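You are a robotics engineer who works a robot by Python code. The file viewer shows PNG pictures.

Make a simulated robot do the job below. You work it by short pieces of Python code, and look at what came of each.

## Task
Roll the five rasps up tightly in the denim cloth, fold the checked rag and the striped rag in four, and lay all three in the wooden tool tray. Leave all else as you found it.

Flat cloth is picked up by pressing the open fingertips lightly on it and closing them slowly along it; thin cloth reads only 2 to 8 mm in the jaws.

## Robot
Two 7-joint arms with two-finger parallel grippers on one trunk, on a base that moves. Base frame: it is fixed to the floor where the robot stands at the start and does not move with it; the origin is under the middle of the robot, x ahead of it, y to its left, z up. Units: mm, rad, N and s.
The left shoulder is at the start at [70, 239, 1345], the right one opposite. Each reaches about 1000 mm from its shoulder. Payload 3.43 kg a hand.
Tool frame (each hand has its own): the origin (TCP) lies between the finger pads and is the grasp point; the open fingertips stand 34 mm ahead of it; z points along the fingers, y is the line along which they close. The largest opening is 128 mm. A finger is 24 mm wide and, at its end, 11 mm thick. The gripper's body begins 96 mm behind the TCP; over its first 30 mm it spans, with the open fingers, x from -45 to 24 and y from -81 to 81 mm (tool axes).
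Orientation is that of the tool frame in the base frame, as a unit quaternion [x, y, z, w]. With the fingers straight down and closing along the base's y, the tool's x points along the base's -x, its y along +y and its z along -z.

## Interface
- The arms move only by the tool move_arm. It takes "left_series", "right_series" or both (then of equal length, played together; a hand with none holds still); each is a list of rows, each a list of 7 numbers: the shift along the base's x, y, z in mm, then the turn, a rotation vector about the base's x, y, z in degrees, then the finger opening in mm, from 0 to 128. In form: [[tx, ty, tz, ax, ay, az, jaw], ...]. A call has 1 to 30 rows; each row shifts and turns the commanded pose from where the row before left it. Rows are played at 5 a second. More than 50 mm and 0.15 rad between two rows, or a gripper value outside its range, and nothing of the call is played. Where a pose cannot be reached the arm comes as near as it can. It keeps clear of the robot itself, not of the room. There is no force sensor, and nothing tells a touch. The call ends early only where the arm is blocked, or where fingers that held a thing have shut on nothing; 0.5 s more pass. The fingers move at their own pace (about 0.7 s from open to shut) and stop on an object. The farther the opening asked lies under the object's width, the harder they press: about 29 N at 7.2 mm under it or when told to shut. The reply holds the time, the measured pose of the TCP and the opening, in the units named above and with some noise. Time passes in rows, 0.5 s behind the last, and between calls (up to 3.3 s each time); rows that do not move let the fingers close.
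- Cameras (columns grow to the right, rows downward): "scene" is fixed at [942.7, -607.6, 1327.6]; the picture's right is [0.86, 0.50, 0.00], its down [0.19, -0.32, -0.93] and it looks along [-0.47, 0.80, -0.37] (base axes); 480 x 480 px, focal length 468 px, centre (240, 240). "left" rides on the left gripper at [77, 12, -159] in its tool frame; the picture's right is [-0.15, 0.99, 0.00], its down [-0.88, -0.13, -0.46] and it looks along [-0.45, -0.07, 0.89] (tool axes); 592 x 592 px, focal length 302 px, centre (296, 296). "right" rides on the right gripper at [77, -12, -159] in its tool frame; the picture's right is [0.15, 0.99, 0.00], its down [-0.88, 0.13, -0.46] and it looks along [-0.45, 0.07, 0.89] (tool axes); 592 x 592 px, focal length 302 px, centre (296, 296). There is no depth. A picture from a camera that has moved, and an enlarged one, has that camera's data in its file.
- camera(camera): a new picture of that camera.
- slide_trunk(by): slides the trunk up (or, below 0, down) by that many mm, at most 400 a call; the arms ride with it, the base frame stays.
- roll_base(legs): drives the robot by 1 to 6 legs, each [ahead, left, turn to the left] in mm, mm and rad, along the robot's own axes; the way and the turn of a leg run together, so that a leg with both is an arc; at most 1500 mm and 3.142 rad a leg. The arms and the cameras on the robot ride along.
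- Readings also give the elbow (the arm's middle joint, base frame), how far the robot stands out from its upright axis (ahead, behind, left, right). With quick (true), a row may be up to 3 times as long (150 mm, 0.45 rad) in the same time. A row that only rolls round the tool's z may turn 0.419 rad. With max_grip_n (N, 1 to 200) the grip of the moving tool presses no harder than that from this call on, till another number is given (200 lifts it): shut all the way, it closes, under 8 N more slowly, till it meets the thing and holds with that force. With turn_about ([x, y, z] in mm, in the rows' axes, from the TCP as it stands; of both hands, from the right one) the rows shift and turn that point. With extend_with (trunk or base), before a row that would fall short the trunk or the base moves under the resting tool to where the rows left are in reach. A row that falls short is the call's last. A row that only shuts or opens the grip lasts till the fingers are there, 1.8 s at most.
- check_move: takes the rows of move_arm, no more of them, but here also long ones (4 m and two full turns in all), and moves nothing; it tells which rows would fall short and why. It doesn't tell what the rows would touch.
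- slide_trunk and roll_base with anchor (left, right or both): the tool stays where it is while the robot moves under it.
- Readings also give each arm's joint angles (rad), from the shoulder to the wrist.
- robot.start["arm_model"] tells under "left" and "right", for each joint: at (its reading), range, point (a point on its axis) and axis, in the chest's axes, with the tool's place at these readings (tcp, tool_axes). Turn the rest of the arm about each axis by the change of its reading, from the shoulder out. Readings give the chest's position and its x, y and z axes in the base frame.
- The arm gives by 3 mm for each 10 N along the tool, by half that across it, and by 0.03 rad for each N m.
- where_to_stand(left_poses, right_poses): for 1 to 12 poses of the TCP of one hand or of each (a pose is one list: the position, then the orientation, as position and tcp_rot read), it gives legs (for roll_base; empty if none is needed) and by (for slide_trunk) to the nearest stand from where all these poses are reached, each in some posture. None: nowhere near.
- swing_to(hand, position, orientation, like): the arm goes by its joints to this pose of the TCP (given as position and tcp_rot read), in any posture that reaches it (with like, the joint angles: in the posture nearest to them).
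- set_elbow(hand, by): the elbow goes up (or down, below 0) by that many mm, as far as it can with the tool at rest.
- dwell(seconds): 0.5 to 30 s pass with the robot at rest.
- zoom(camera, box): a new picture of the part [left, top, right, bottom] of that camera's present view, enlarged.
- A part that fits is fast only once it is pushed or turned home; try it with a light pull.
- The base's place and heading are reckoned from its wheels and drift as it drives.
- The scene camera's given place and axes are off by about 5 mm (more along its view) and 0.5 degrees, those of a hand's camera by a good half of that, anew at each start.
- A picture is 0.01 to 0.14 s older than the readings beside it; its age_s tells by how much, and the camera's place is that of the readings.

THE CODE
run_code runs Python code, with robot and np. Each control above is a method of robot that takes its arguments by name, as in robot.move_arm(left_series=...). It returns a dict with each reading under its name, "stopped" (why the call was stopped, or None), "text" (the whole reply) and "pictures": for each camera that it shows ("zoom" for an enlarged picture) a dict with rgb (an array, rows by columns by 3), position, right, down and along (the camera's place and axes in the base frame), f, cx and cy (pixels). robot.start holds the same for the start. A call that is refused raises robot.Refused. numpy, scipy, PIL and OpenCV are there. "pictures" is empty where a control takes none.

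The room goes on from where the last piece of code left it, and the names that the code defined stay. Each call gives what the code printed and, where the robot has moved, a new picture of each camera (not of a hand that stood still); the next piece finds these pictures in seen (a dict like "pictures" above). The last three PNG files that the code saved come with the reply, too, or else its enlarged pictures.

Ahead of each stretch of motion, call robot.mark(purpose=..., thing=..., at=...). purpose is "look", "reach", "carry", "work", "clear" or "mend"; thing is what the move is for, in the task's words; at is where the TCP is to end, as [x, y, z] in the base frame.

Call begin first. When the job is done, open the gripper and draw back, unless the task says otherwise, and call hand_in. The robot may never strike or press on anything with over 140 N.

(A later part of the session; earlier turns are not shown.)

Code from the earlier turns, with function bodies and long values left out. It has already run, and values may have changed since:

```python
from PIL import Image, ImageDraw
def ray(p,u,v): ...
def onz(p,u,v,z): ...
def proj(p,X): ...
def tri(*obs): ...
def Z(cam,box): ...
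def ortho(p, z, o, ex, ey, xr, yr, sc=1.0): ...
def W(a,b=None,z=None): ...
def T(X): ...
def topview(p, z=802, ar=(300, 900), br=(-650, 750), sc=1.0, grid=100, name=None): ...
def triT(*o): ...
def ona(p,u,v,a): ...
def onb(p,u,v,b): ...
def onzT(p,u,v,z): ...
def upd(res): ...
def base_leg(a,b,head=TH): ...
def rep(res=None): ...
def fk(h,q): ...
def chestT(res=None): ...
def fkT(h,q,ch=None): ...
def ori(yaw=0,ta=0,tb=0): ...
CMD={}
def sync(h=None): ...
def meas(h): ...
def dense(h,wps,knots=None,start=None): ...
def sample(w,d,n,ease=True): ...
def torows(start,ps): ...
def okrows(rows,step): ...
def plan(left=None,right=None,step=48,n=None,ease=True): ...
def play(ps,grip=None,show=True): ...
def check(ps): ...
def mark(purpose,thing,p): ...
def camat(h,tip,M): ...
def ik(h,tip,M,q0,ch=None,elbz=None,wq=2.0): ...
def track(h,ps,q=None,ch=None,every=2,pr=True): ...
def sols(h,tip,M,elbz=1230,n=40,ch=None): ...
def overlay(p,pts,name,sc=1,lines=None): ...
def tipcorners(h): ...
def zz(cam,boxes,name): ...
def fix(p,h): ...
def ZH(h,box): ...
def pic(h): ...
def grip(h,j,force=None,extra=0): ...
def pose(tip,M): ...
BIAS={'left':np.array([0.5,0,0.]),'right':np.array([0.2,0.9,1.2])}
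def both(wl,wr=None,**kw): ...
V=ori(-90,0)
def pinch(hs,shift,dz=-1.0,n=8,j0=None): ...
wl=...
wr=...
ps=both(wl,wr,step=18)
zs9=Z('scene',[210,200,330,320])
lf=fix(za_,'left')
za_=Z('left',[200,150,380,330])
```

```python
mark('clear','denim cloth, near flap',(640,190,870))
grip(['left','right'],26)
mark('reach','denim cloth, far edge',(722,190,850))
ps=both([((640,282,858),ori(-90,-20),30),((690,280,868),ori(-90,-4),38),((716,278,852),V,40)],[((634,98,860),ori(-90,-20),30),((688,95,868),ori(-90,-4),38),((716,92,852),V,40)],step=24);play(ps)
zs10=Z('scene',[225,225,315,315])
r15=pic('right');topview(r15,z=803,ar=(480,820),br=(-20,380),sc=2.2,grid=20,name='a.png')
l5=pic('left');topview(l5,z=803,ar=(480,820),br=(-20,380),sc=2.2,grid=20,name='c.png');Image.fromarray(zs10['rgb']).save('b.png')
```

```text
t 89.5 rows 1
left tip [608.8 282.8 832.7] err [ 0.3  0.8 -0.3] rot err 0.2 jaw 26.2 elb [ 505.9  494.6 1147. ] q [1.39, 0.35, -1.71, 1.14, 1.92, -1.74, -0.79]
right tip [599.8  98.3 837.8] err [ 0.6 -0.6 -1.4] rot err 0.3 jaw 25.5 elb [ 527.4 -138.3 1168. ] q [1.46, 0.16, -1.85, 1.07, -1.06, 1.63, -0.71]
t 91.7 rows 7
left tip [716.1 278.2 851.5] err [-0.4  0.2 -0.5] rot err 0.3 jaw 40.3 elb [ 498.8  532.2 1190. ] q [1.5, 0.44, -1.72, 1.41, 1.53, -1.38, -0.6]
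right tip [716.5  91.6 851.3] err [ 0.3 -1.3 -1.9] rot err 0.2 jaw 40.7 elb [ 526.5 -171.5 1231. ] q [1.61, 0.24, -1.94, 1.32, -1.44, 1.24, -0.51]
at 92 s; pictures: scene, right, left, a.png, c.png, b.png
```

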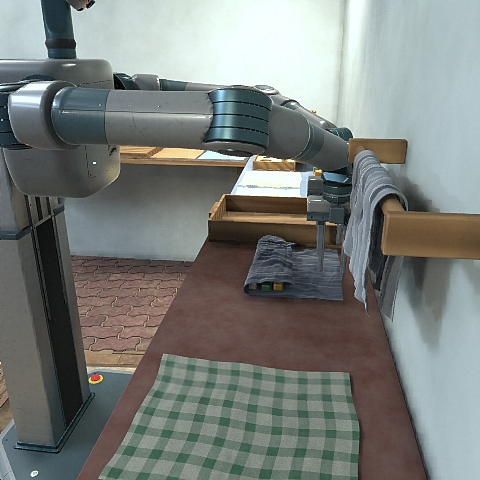

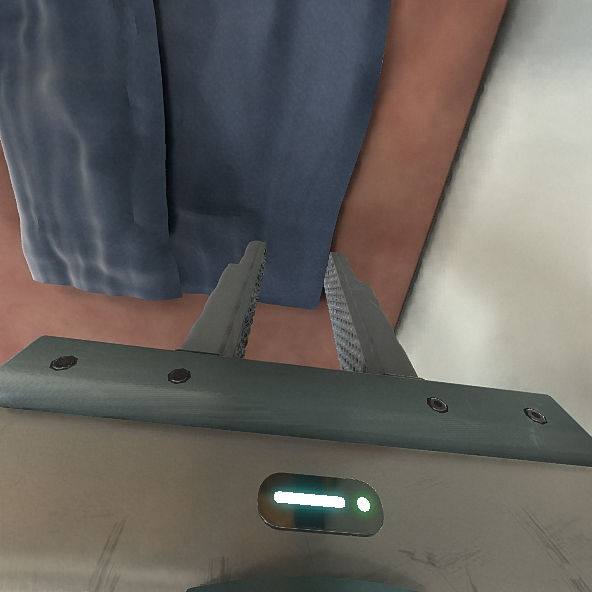

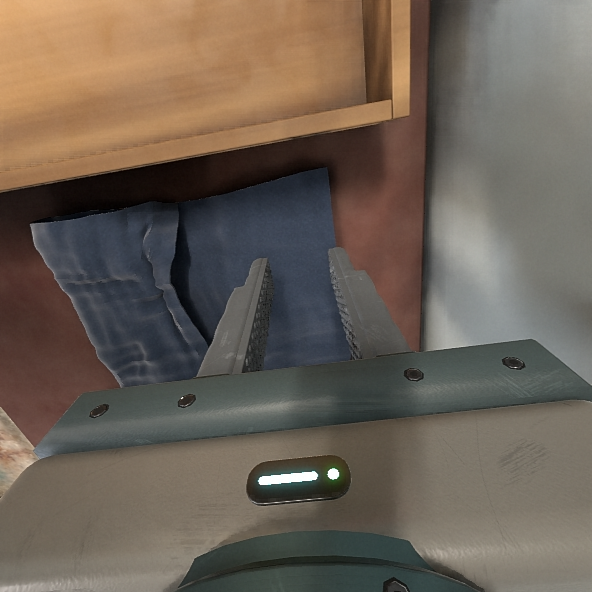

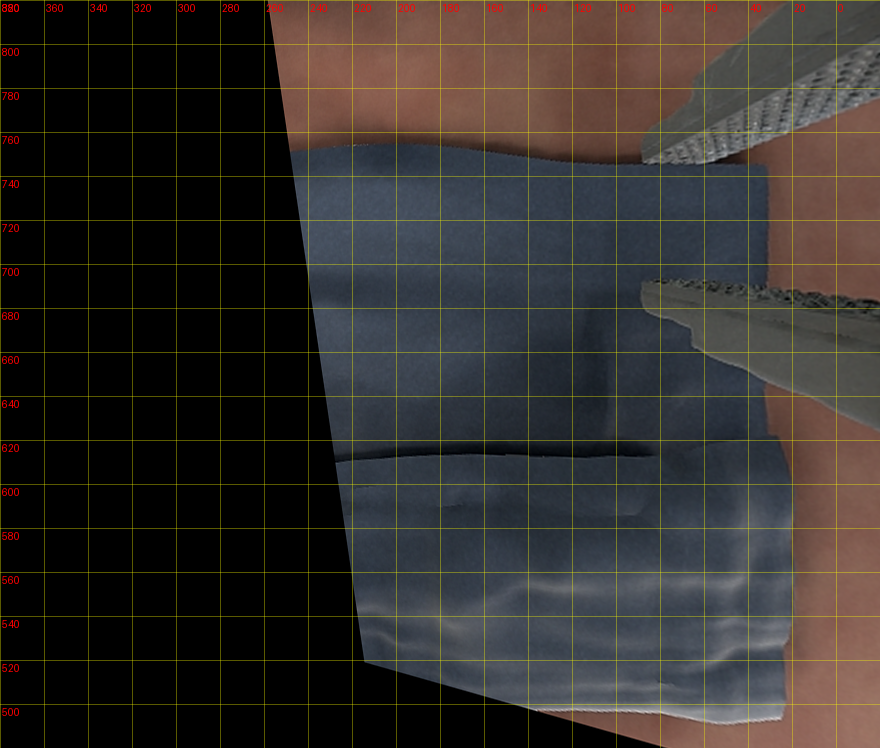

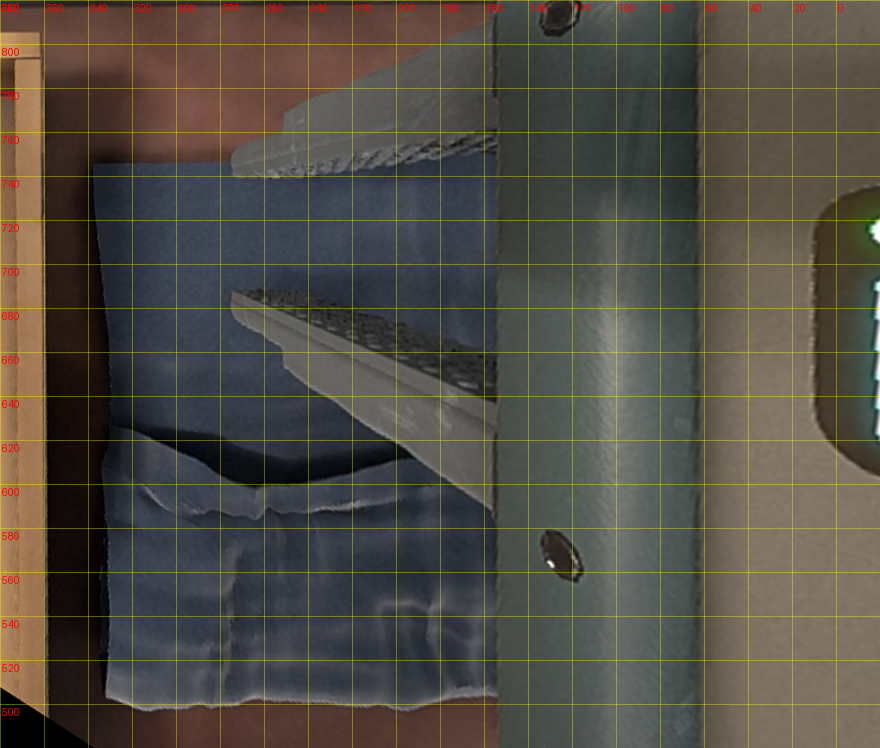

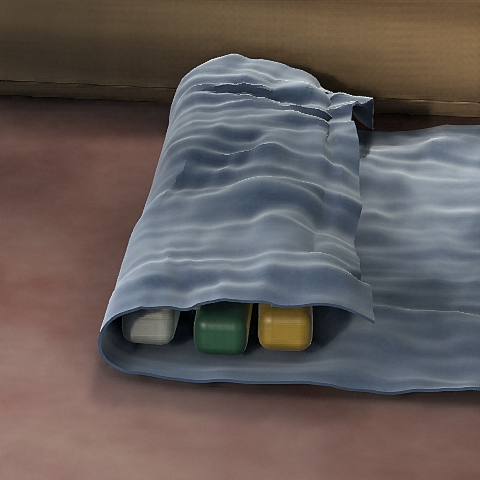

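```python
print([onb(zs10,u,v,59) for u,v in [(123,330),(172,330),(195,335),(246,335),(258,335),(312,335)]])
print('edge',[onb(zs10,u,v,36) for u,v in [(99,345),(120,315),(210,301),(300,302),(374,321)]])
zs11=Z('scene',[240,265,300,305])
def sweep(b): return [((660,b,822),ori(-90,-20),12),((630,b,812),ori(-90,-26),0),((622,b,822),ori(-90,-26),0),((612,b,848),ori(-90,-26),0),((560,b,856),ori(-90,-26),0),((480,b,848),ori(-90,-26),0),((410,b,826),ori(-90,-24),0),((385,b,822),ori(-90,-22),0)]
ps=both(sweep(280),sweep(96),step=28);check(ps)
```

```text
[array([526.5,  59. , 812.5]), array([548.3,  59. , 814. ]), array([558.6,  59. , 812.2]), array([581.2,  59. , 813.8]), array([586.4,  59. , 814.2]), array([610.2,  59. , 815.8])]
edge [array([518.6,  36. , 816.6]), array([527.7,  36. , 831.8]), array([566.6,  36. , 841.2]), array([605.1,  36. , 843.2]), array([636.9,  36. , 836.3])]
19 rows: every row is in reach
at 92 s; pictures: scene, 152_zoom.png
```

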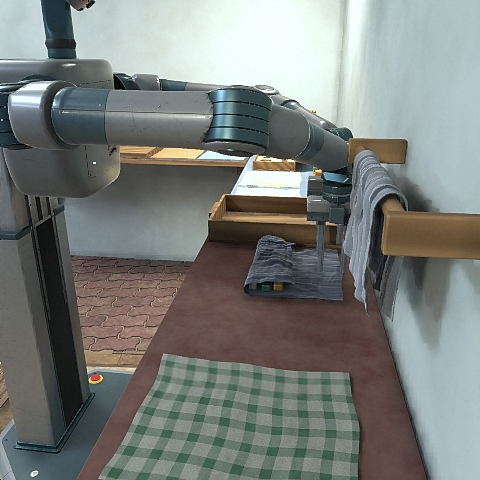

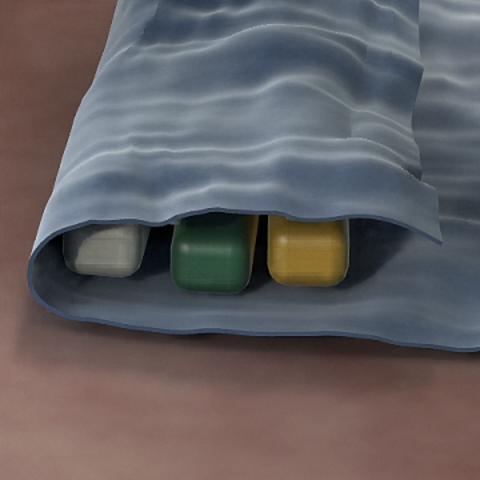

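```python
def sweep(b): return [((662,b,824),ori(-90,-20),12),((634,b,813),ori(-90,-26),0),((625,b,822),ori(-90,-26),0),((616,b,850),ori(-90,-26),0),((560,b,860),ori(-90,-26),0),((480,b,852),ori(-90,-26),0),((415,b,832),ori(-90,-24),0)]
mark('mend','denim cloth: turn the flap back to re-pile the rasps',(415,190,832))
ps=both(sweep(280),sweep(96),step=22);play(ps)
zs10=Z('scene',[190,210,330,350])
```

```text
t 96.9 rows 23
left tip [415.4 280.4 832.1] err [-0.1  0.4  0.1] rot err 0.4 jaw 0.0 elb [ 458.9  602.9 1155. ] q [1.4, 0.62, -1.77, 2.06, 1.71, -1.44, -0.17]
right tip [415.7  96.1 832. ] err [ 0.5 -0.8 -1.2] rot err 0.2 jaw 0.0 elb [ 515.1 -219.8 1202. ] q [1.54, 0.35, -1.95, 1.96, -1.31, 1.22, -0.07]
at 97 s; pictures: scene, right, left, 156_zoom.png
```

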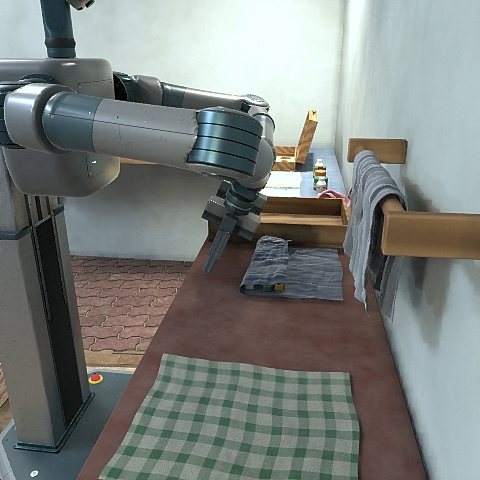

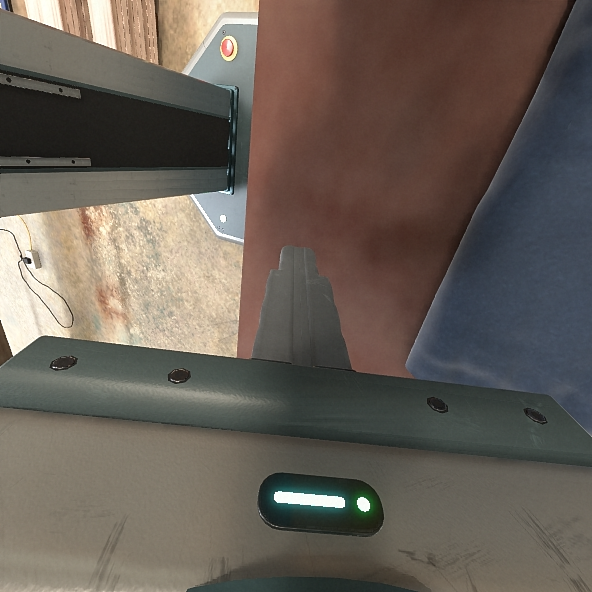

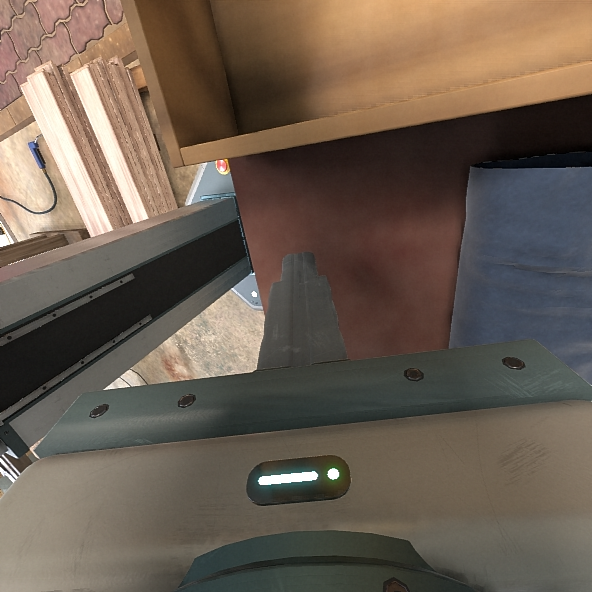

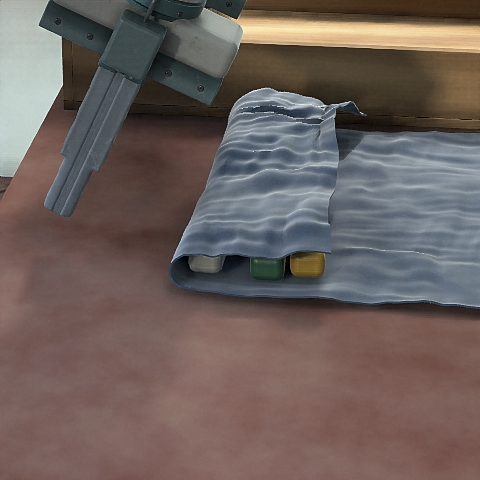

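```python
mark('mend','denim cloth: pinch the flap to turn it back',(596,165,838))
ps=both([((440,315,885),ori(-90,-12),20),((480,372,915),ori(-90,0),40)],[((470,110,885),ori(-55,-10),25),((592,165,868),ori(0,0),42)]);check(ps);play(ps)
r16=pic('right');topview(r16,z=835,ar=(460,700),br=(0,360),sc=2.6,grid=20,name='a.png')
l6=pic('left');topview(l6,z=835,ar=(460,700),br=(0,360),sc=2.6,grid=20,name='b.png')
zs10=Z('scene',[225,225,315,315]);Image.fromarray(zs10['rgb']).save('c.png')
```

```text
14 rows: every row is in reach
t 101.0 rows 14
left tip [480.5 371.5 914.5] err [ 0.  -0.5 -0.5] rot err 0.4 jaw 39.9 elb [ 389.5  693.6 1225. ] q [1.59, 0.9, -1.72, 2.31, 1.48, -1.47, -0.16]
right tip [592.3 164.7 868.2] err [ 0.1 -1.2 -1. ] rot err 0.4 jaw 41.0 elb [ 529.1 -157.4 1232. ] q [1.61, 0.21, -1.85, 1.7, -1.57, 1.29, -1.65]
at 101 s; pictures: scene, right, left, a.png, b.png, c.png
```

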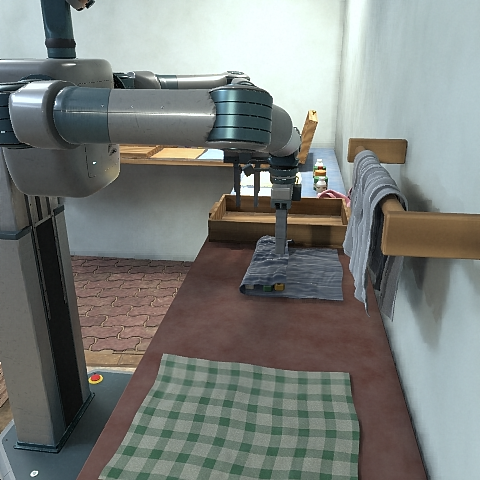

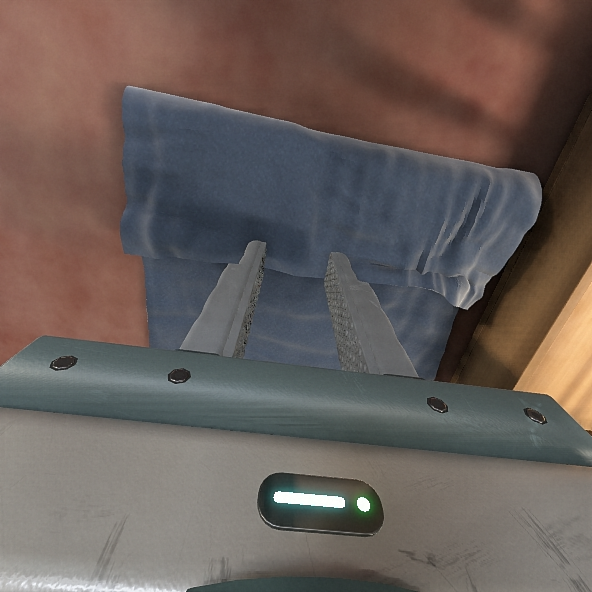

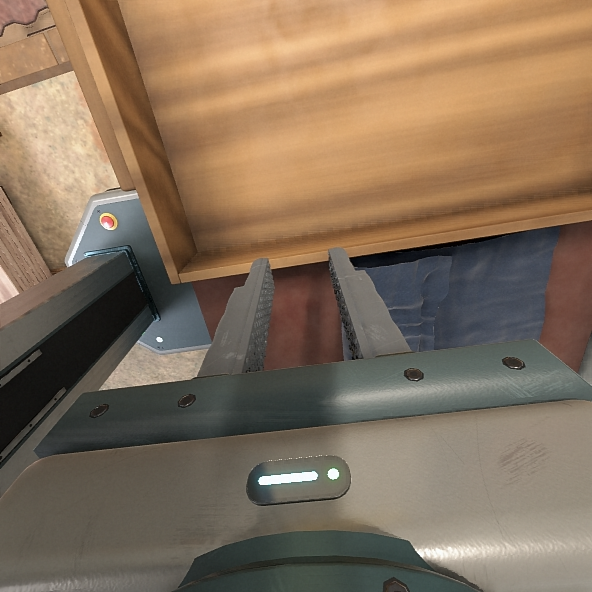

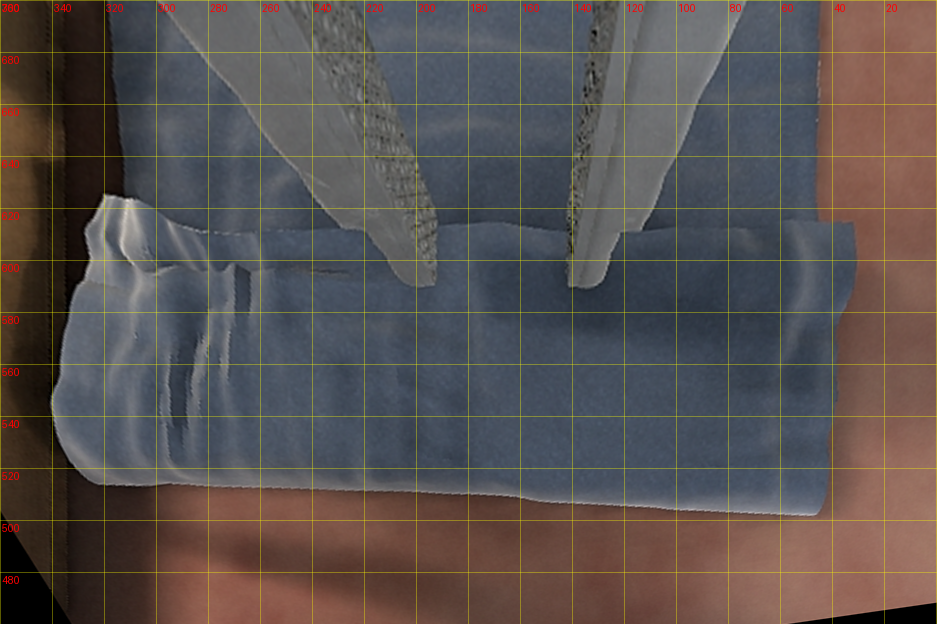

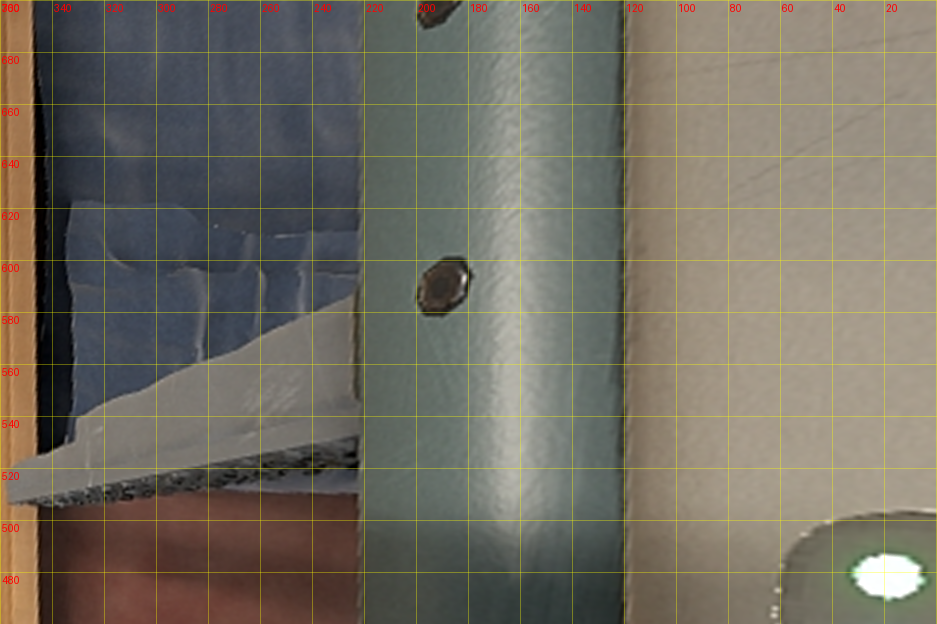

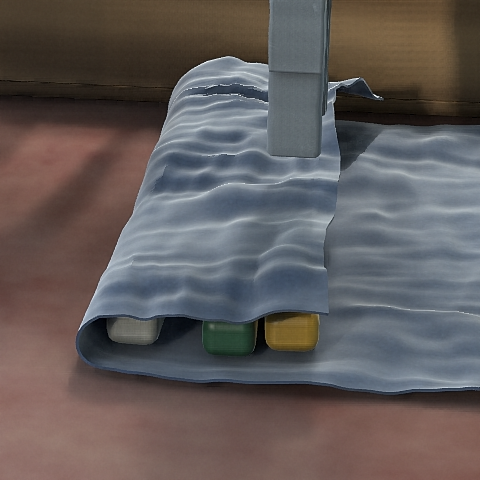

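```python
play(both(None,[((596,165,846),ori(0,0),42),((596,165,834),ori(0,0),42)],step=12))
zs10=Z('scene',[245,235,315,305])
```

```text
t 102.2 rows 4
right tip [596.6 165.1 833.6] err [ 0.4 -0.8 -1.6] rot err 0.4 jaw 41.0 elb [ 529.6 -151.1 1213. ] q [1.56, 0.19, -1.89, 1.66, -1.61, 1.25, -1.66]
at 102 s; pictures: scene, right, 165_zoom.png
```

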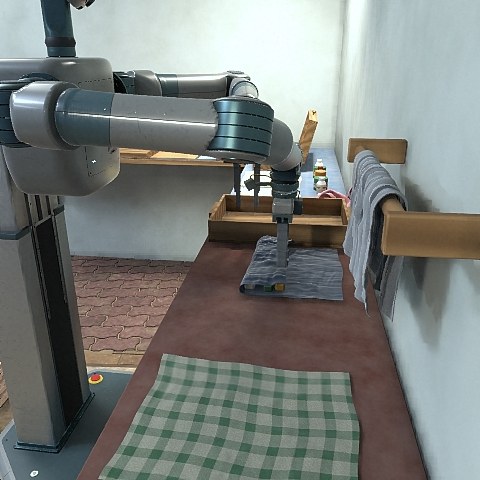

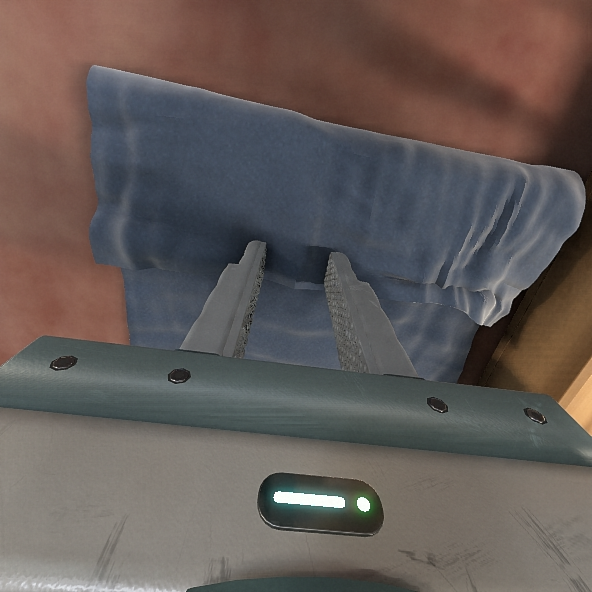

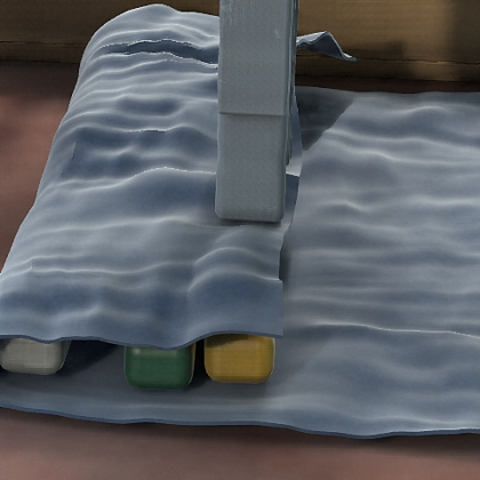

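```python
def zerr(h): return meas(h)[0][2]-(CMD[h][0][2]-BIAS[h][2])
for k in range(3):
    p,M,j=CMD['right'];play({'right':[[p+[0,0,-2.5],M,j]]},show=False);print(meas('right')[0],zerr('right'))
    if zerr('right')>0.9: break
zs10=Z('scene',[245,235,315,305])
```

```text
[596.6 164.9 832.3] 0.8000680264622133
[596.7 165.1 831.2] 2.2000680264623043
at 103 s; pictures: scene, 169_zoom.png
```

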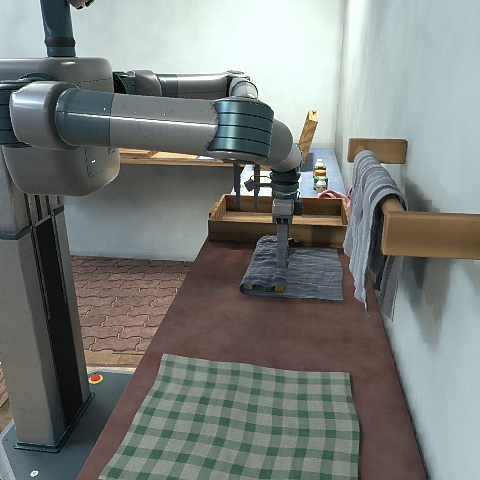

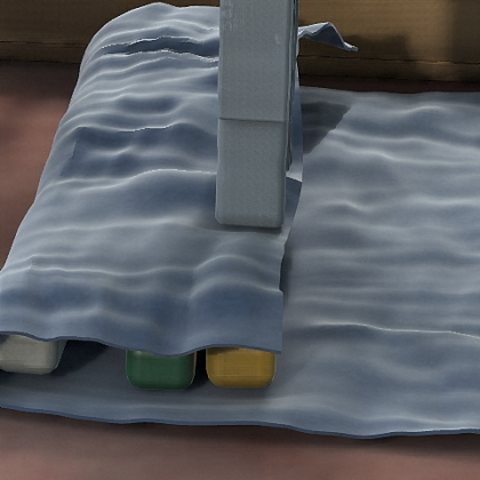

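```python
pinch(['right'],{'right':(0,0,0)},dz=0)
zb_=Z('right',[200,160,400,360]);zs10=Z('scene',[225,225,315,315])
```

```text
t 107.5 rows 9
right tip [596.7 165.2 831. ] err [ 0.5 -0.7  0.8] rot err 0.5 jaw 0.0 elb [ 529.4 -148.9 1212. ] q [1.56, 0.19, -1.89, 1.65, -1.61, 1.25, -1.66]
at 107 s; pictures: scene, right, 172_zoom.png, 173_zoom.png
```

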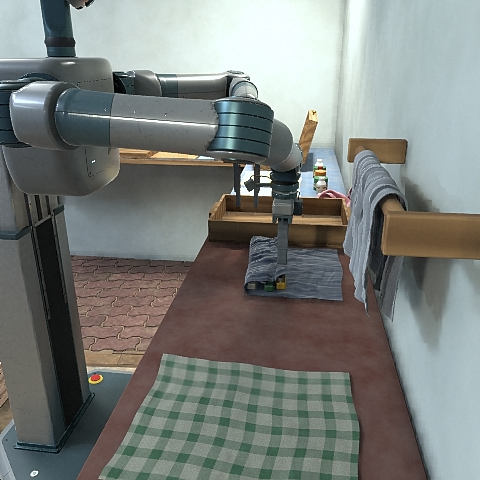

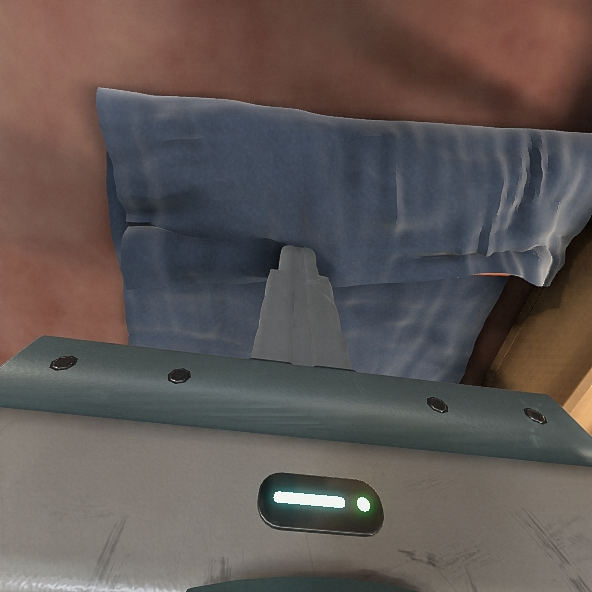

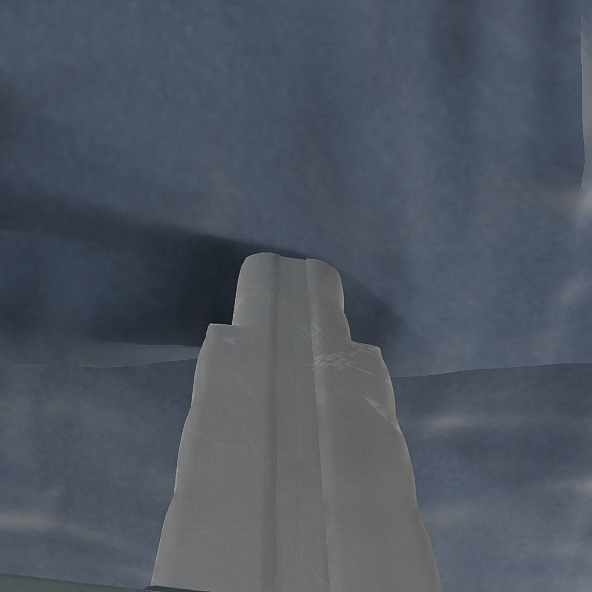

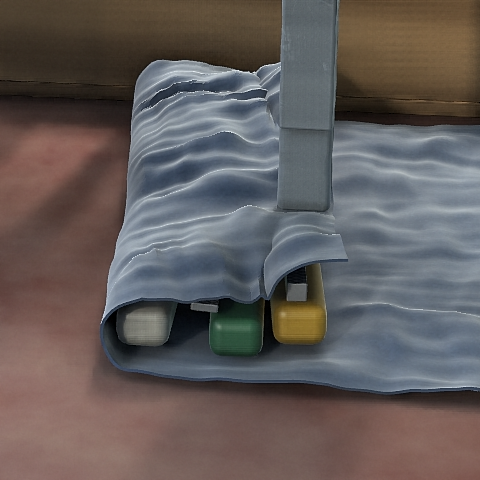

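```python
mark('mend','denim cloth: draw the flap back off the rasps',(455,145,803))
Y0=ori(0,0)
play(both(None,[((590,150,829.5),Y0,0),((579,144,828.5),Y0,0),((576,143,822.5),Y0,0),((555,143,823),Y0,0),((530,143,822),Y0,0)],step=9))
print(zerr('right'));zs10=Z('scene',[200,215,320,335])
```

```text
t 110.3 rows 12
right tip [530.7 143.3 822.5] err [ 0.5 -0.6 -0.7] rot err 0.4 jaw 0.0 elb [ 525.9 -175.6 1208. ] q [1.55, 0.25, -1.92, 1.89, -1.71, 1.24, -1.46]
0.5003401309504625
at 110 s; pictures: scene, right, 176_zoom.png
```

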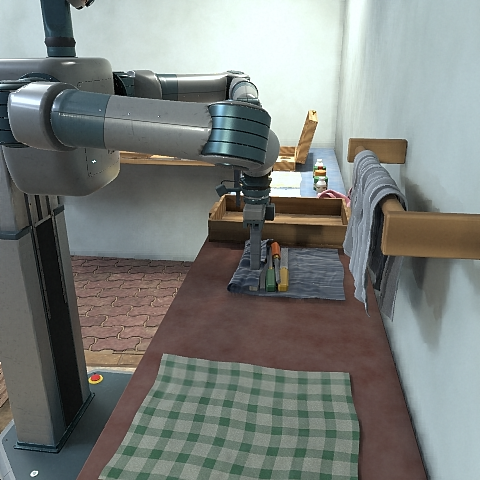

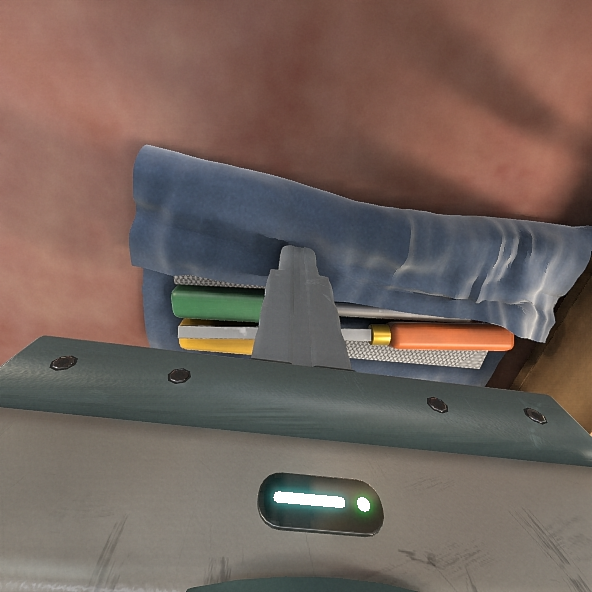

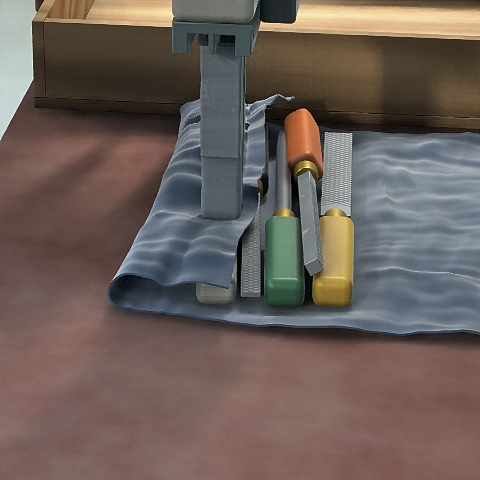

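```python
play(both(None,[((506,143,821),Y0,0),((501,143,812),Y0,0),((497,143,803),Y0,0),((472,143,802.5),Y0,0)],step=9))
print(zerr('right'));zs10=Z('scene',[190,215,320,345])
```

```text
t 113.1 rows 11
right tip [472.4 142.9 803.1] err [ 0.2 -1.  -0.6] rot err 0.4 jaw 0.0 elb [ 526.4 -169.3 1193. ] q [1.53, 0.23, -1.96, 2.04, -1.8, 1.24, -1.28]
0.6003401309504852
at 113 s; pictures: scene, right, 179_zoom.png
```

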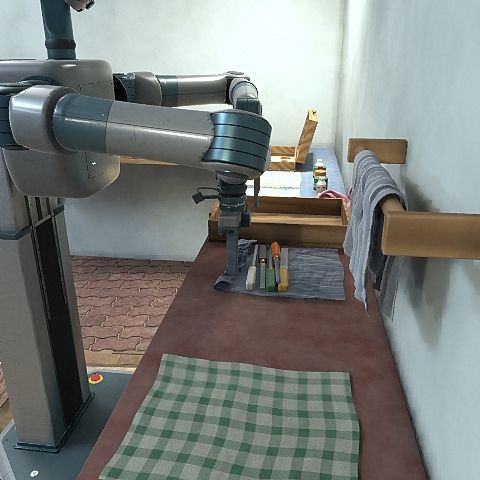

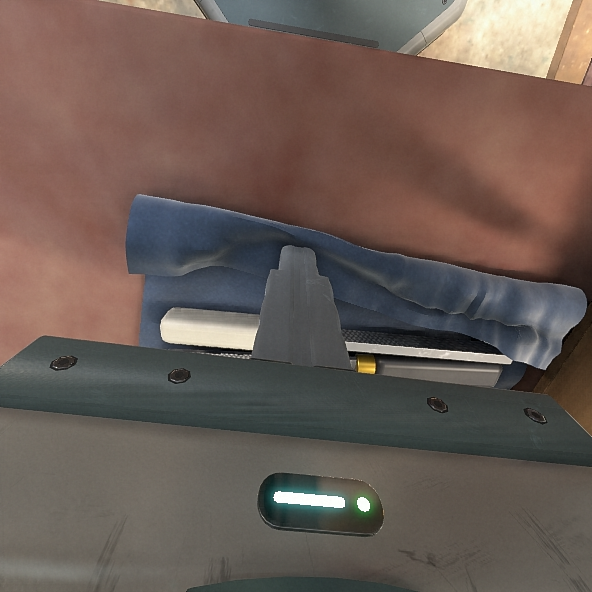

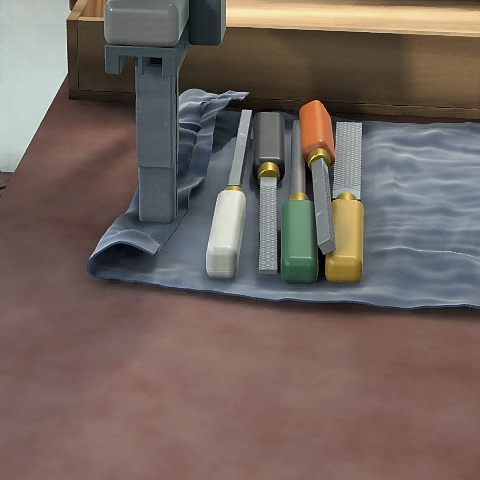

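```python
mark('mend','rasps: pile them again',(570,125,880))
play(both(None,[((466,143,835),ori(-4,0),0),((480,140,880),ori(-30,0),20),((565,130,885),V,36)]))
zs10=Z('scene',[180,210,320,350])
r17=pic('right');topview(r17,z=815,ar=(360,700),br=(0,360),sc=2.6,grid=20,name='a.png');Image.fromarray(zs10['rgb']).save('c.png')
```

```text
t 117.2 rows 13
right tip [565.4 128.8 885.3] err [ 0.2 -2.1 -0.9] rot err 0.4 jaw 36.5 elb [ 521.1 -197.4 1235. ] q [1.61, 0.3, -1.81, 1.85, -1.6, 1.35, -0.02]
at 117 s; pictures: scene, right, a.png, c.png
```

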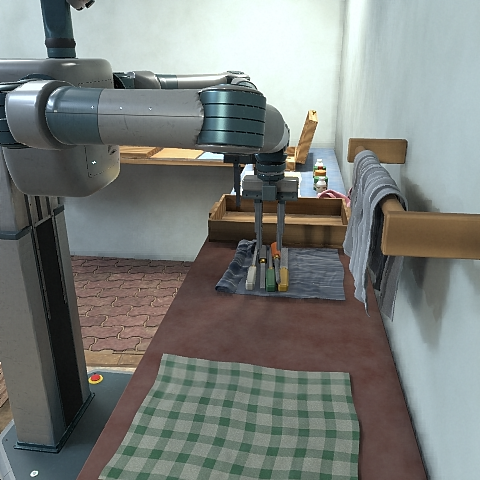

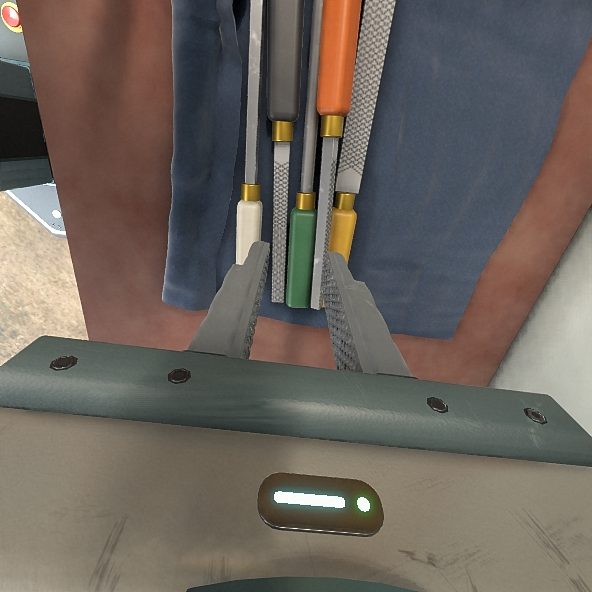

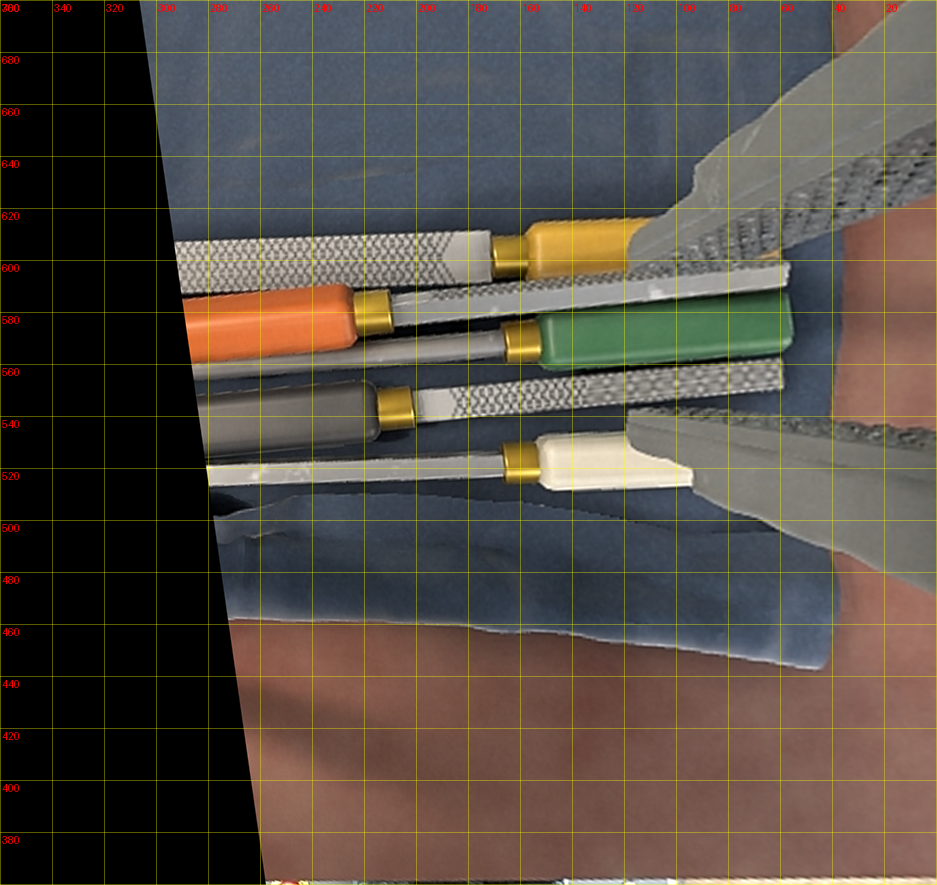

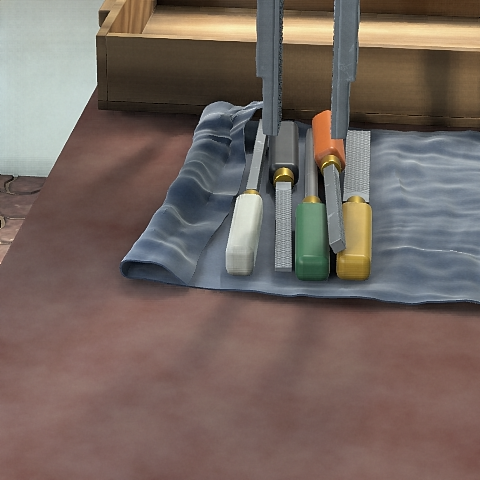

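```python
zs10=Z('scene',[235,232,301,298]);zr_=ZH('right',[200,0,420,220])
l7=pic('left');topview(l7,z=815,ar=(400,700),br=(150,360),sc=3,grid=20,name='b.png');Image.fromarray(zs10['rgb']).save('c.png');Image.fromarray(zr_['rgb']).save('a.png')
```

```text
at 117 s; pictures: b.png, c.png, a.png
```

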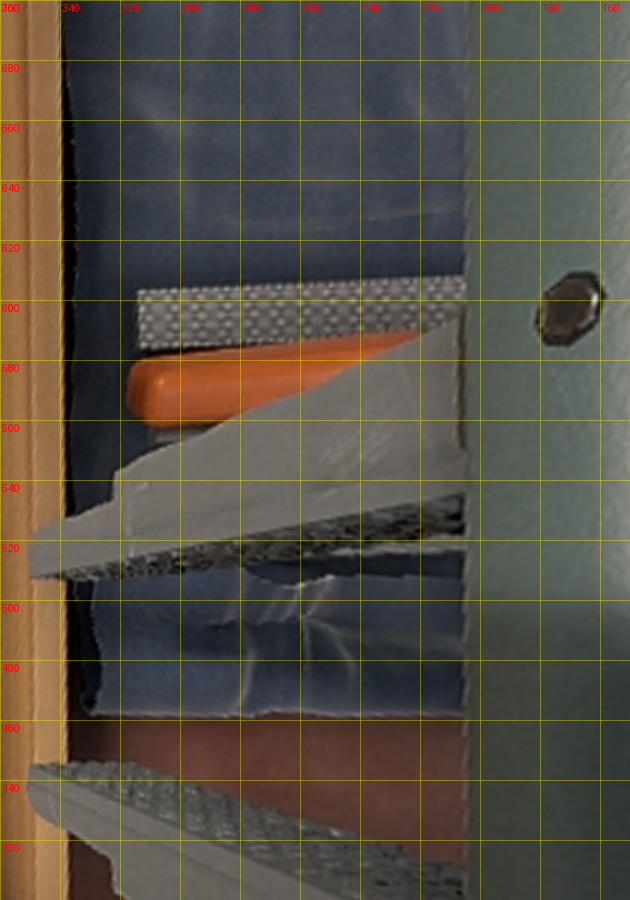

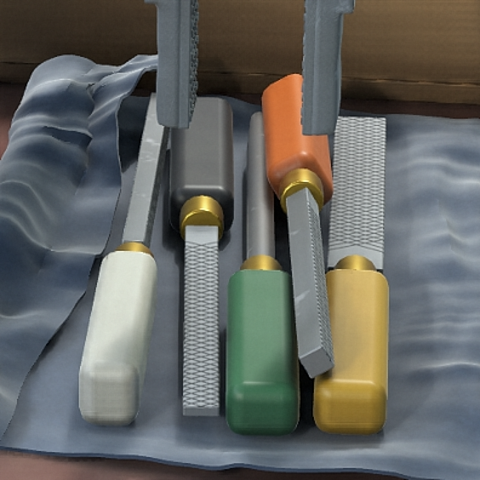

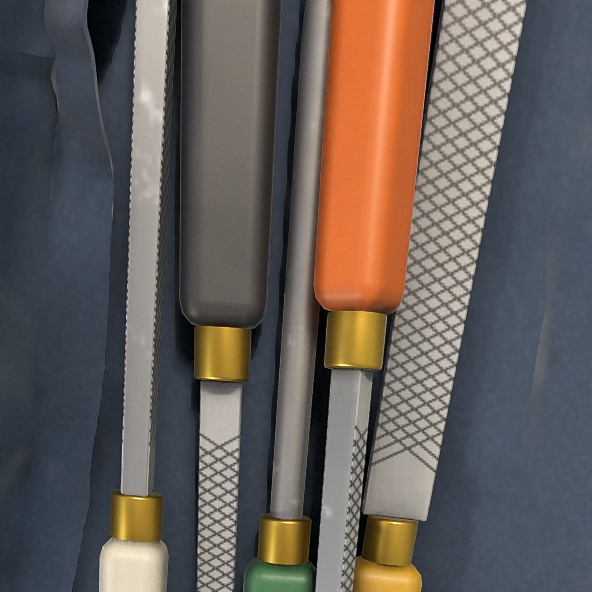

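```python
mark('mend','rasps: push them together',(576,186,806))
play(both(None,[((575,178,850),ori(-89,0),78),((576,186,826),ori(-88,0),78),((576,186,806),ori(-88,0),78)],step=20))
zs10=Z('scene',[235,232,315,312])
```

```text
t 119.4 rows 8
right tip [576.4 185.2 806.3] err [ 0.2 -1.7 -0.9] rot err 0.4 jaw 77.5 elb [ 528.9 -134.6 1179. ] q [1.48, 0.16, -1.86, 1.66, -1.69, 1.28, -0.06]
at 119 s; pictures: scene, right, 189_zoom.png
```

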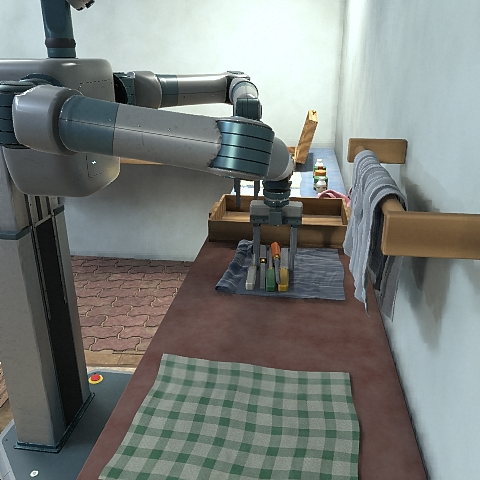

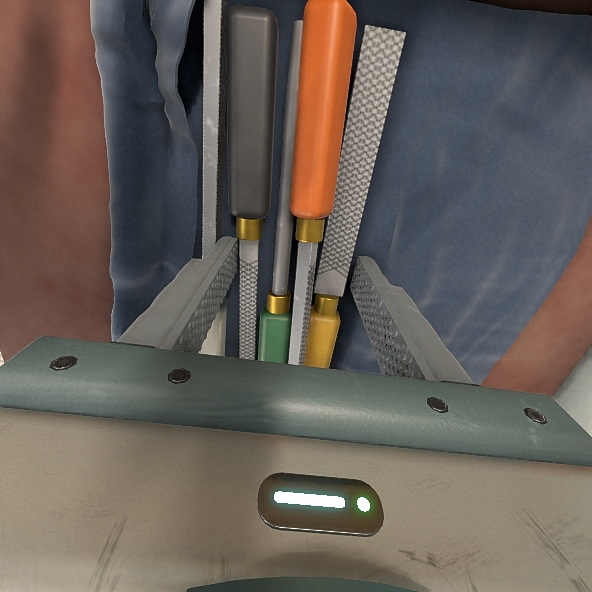

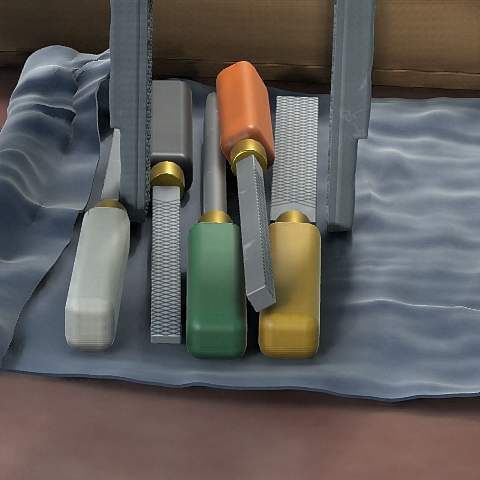

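```python
p,M,j=CMD['right']
L=[[p+[k*1.8,0,0],M,78-k*3.6] for k in range(1,8)]
play({'right':L+[L[-1]]},grip=10)
play(both(None,[((601,186,806.5),V,L[-1][2])],step=4))
zs10=Z('scene',[235,232,315,312])
```

```text
t 121.2 rows 8
right tip [589.  185.7 805.9] err [ 0.2 -1.2 -1.3] rot err 0.4 jaw 55.5 elb [ 528.7 -132.4 1178. ] q [1.48, 0.15, -1.85, 1.61, -1.68, 1.28, -0.11]
t 122.6 rows 5
right tip [601.7 185.3 806. ] err [ 0.5 -1.6 -1.7] rot err 0.5 jaw 55.5 elb [ 528.6 -130.1 1177. ] q [1.48, 0.15, -1.85, 1.57, -1.66, 1.29, -0.12]
at 123 s; pictures: scene, right, 193_zoom.png
```

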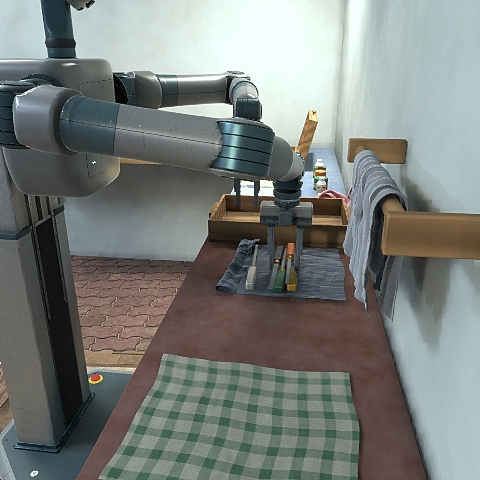

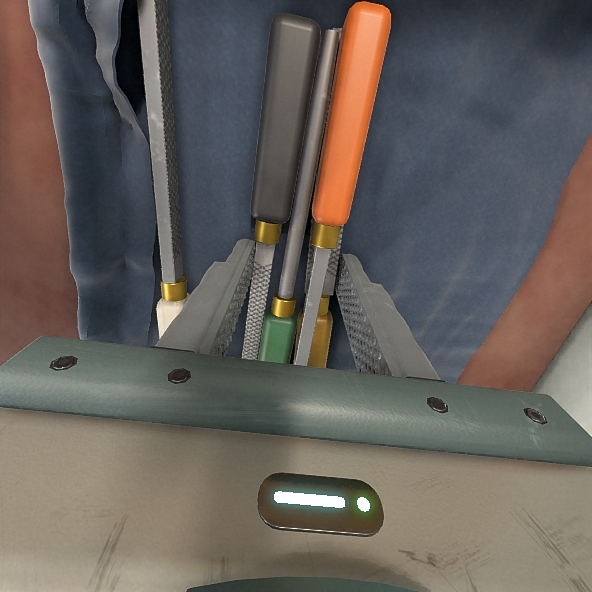

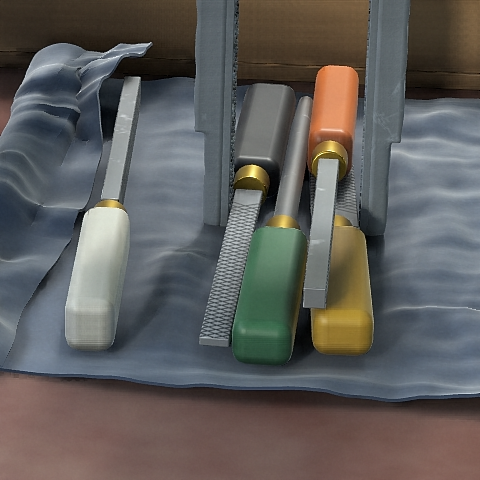

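```python
mark('mend','white rasp: onto the pile',(522,126,812))
grip('right',66,force=200)
play(both(None,[((601,185,850),V,66),((565,155,868),V,45),((524,126,852),ori(-88.5,0),32)],step=32))
r18=pic('right');topview(r18,z=820,ar=(440,700),br=(0,360),sc=2.8,grid=20,name='a.png')
zs10=Z('scene',[240,235,310,305]);Image.fromarray(zs10['rgb']).save('c.png')
```

```text
t 123.1 rows 1
right tip [601.9 184.7 806.3] err [ 0.7 -2.2 -1.4] rot err 0.1 jaw 66.1 elb [ 528.4 -133.3 1177. ] q [1.48, 0.15, -1.84, 1.58, -1.67, 1.28, -0.11]
t 125.4 rows 8
right tip [524.6 125.1 852.5] err [ 0.4 -1.8 -0.7] rot err 0.4 jaw 31.2 elb [ 520.1 -202.4 1213. ] q [1.56, 0.32, -1.84, 1.96, -1.69, 1.32, 0.08]
at 125 s; pictures: scene, right, a.png, c.png
```

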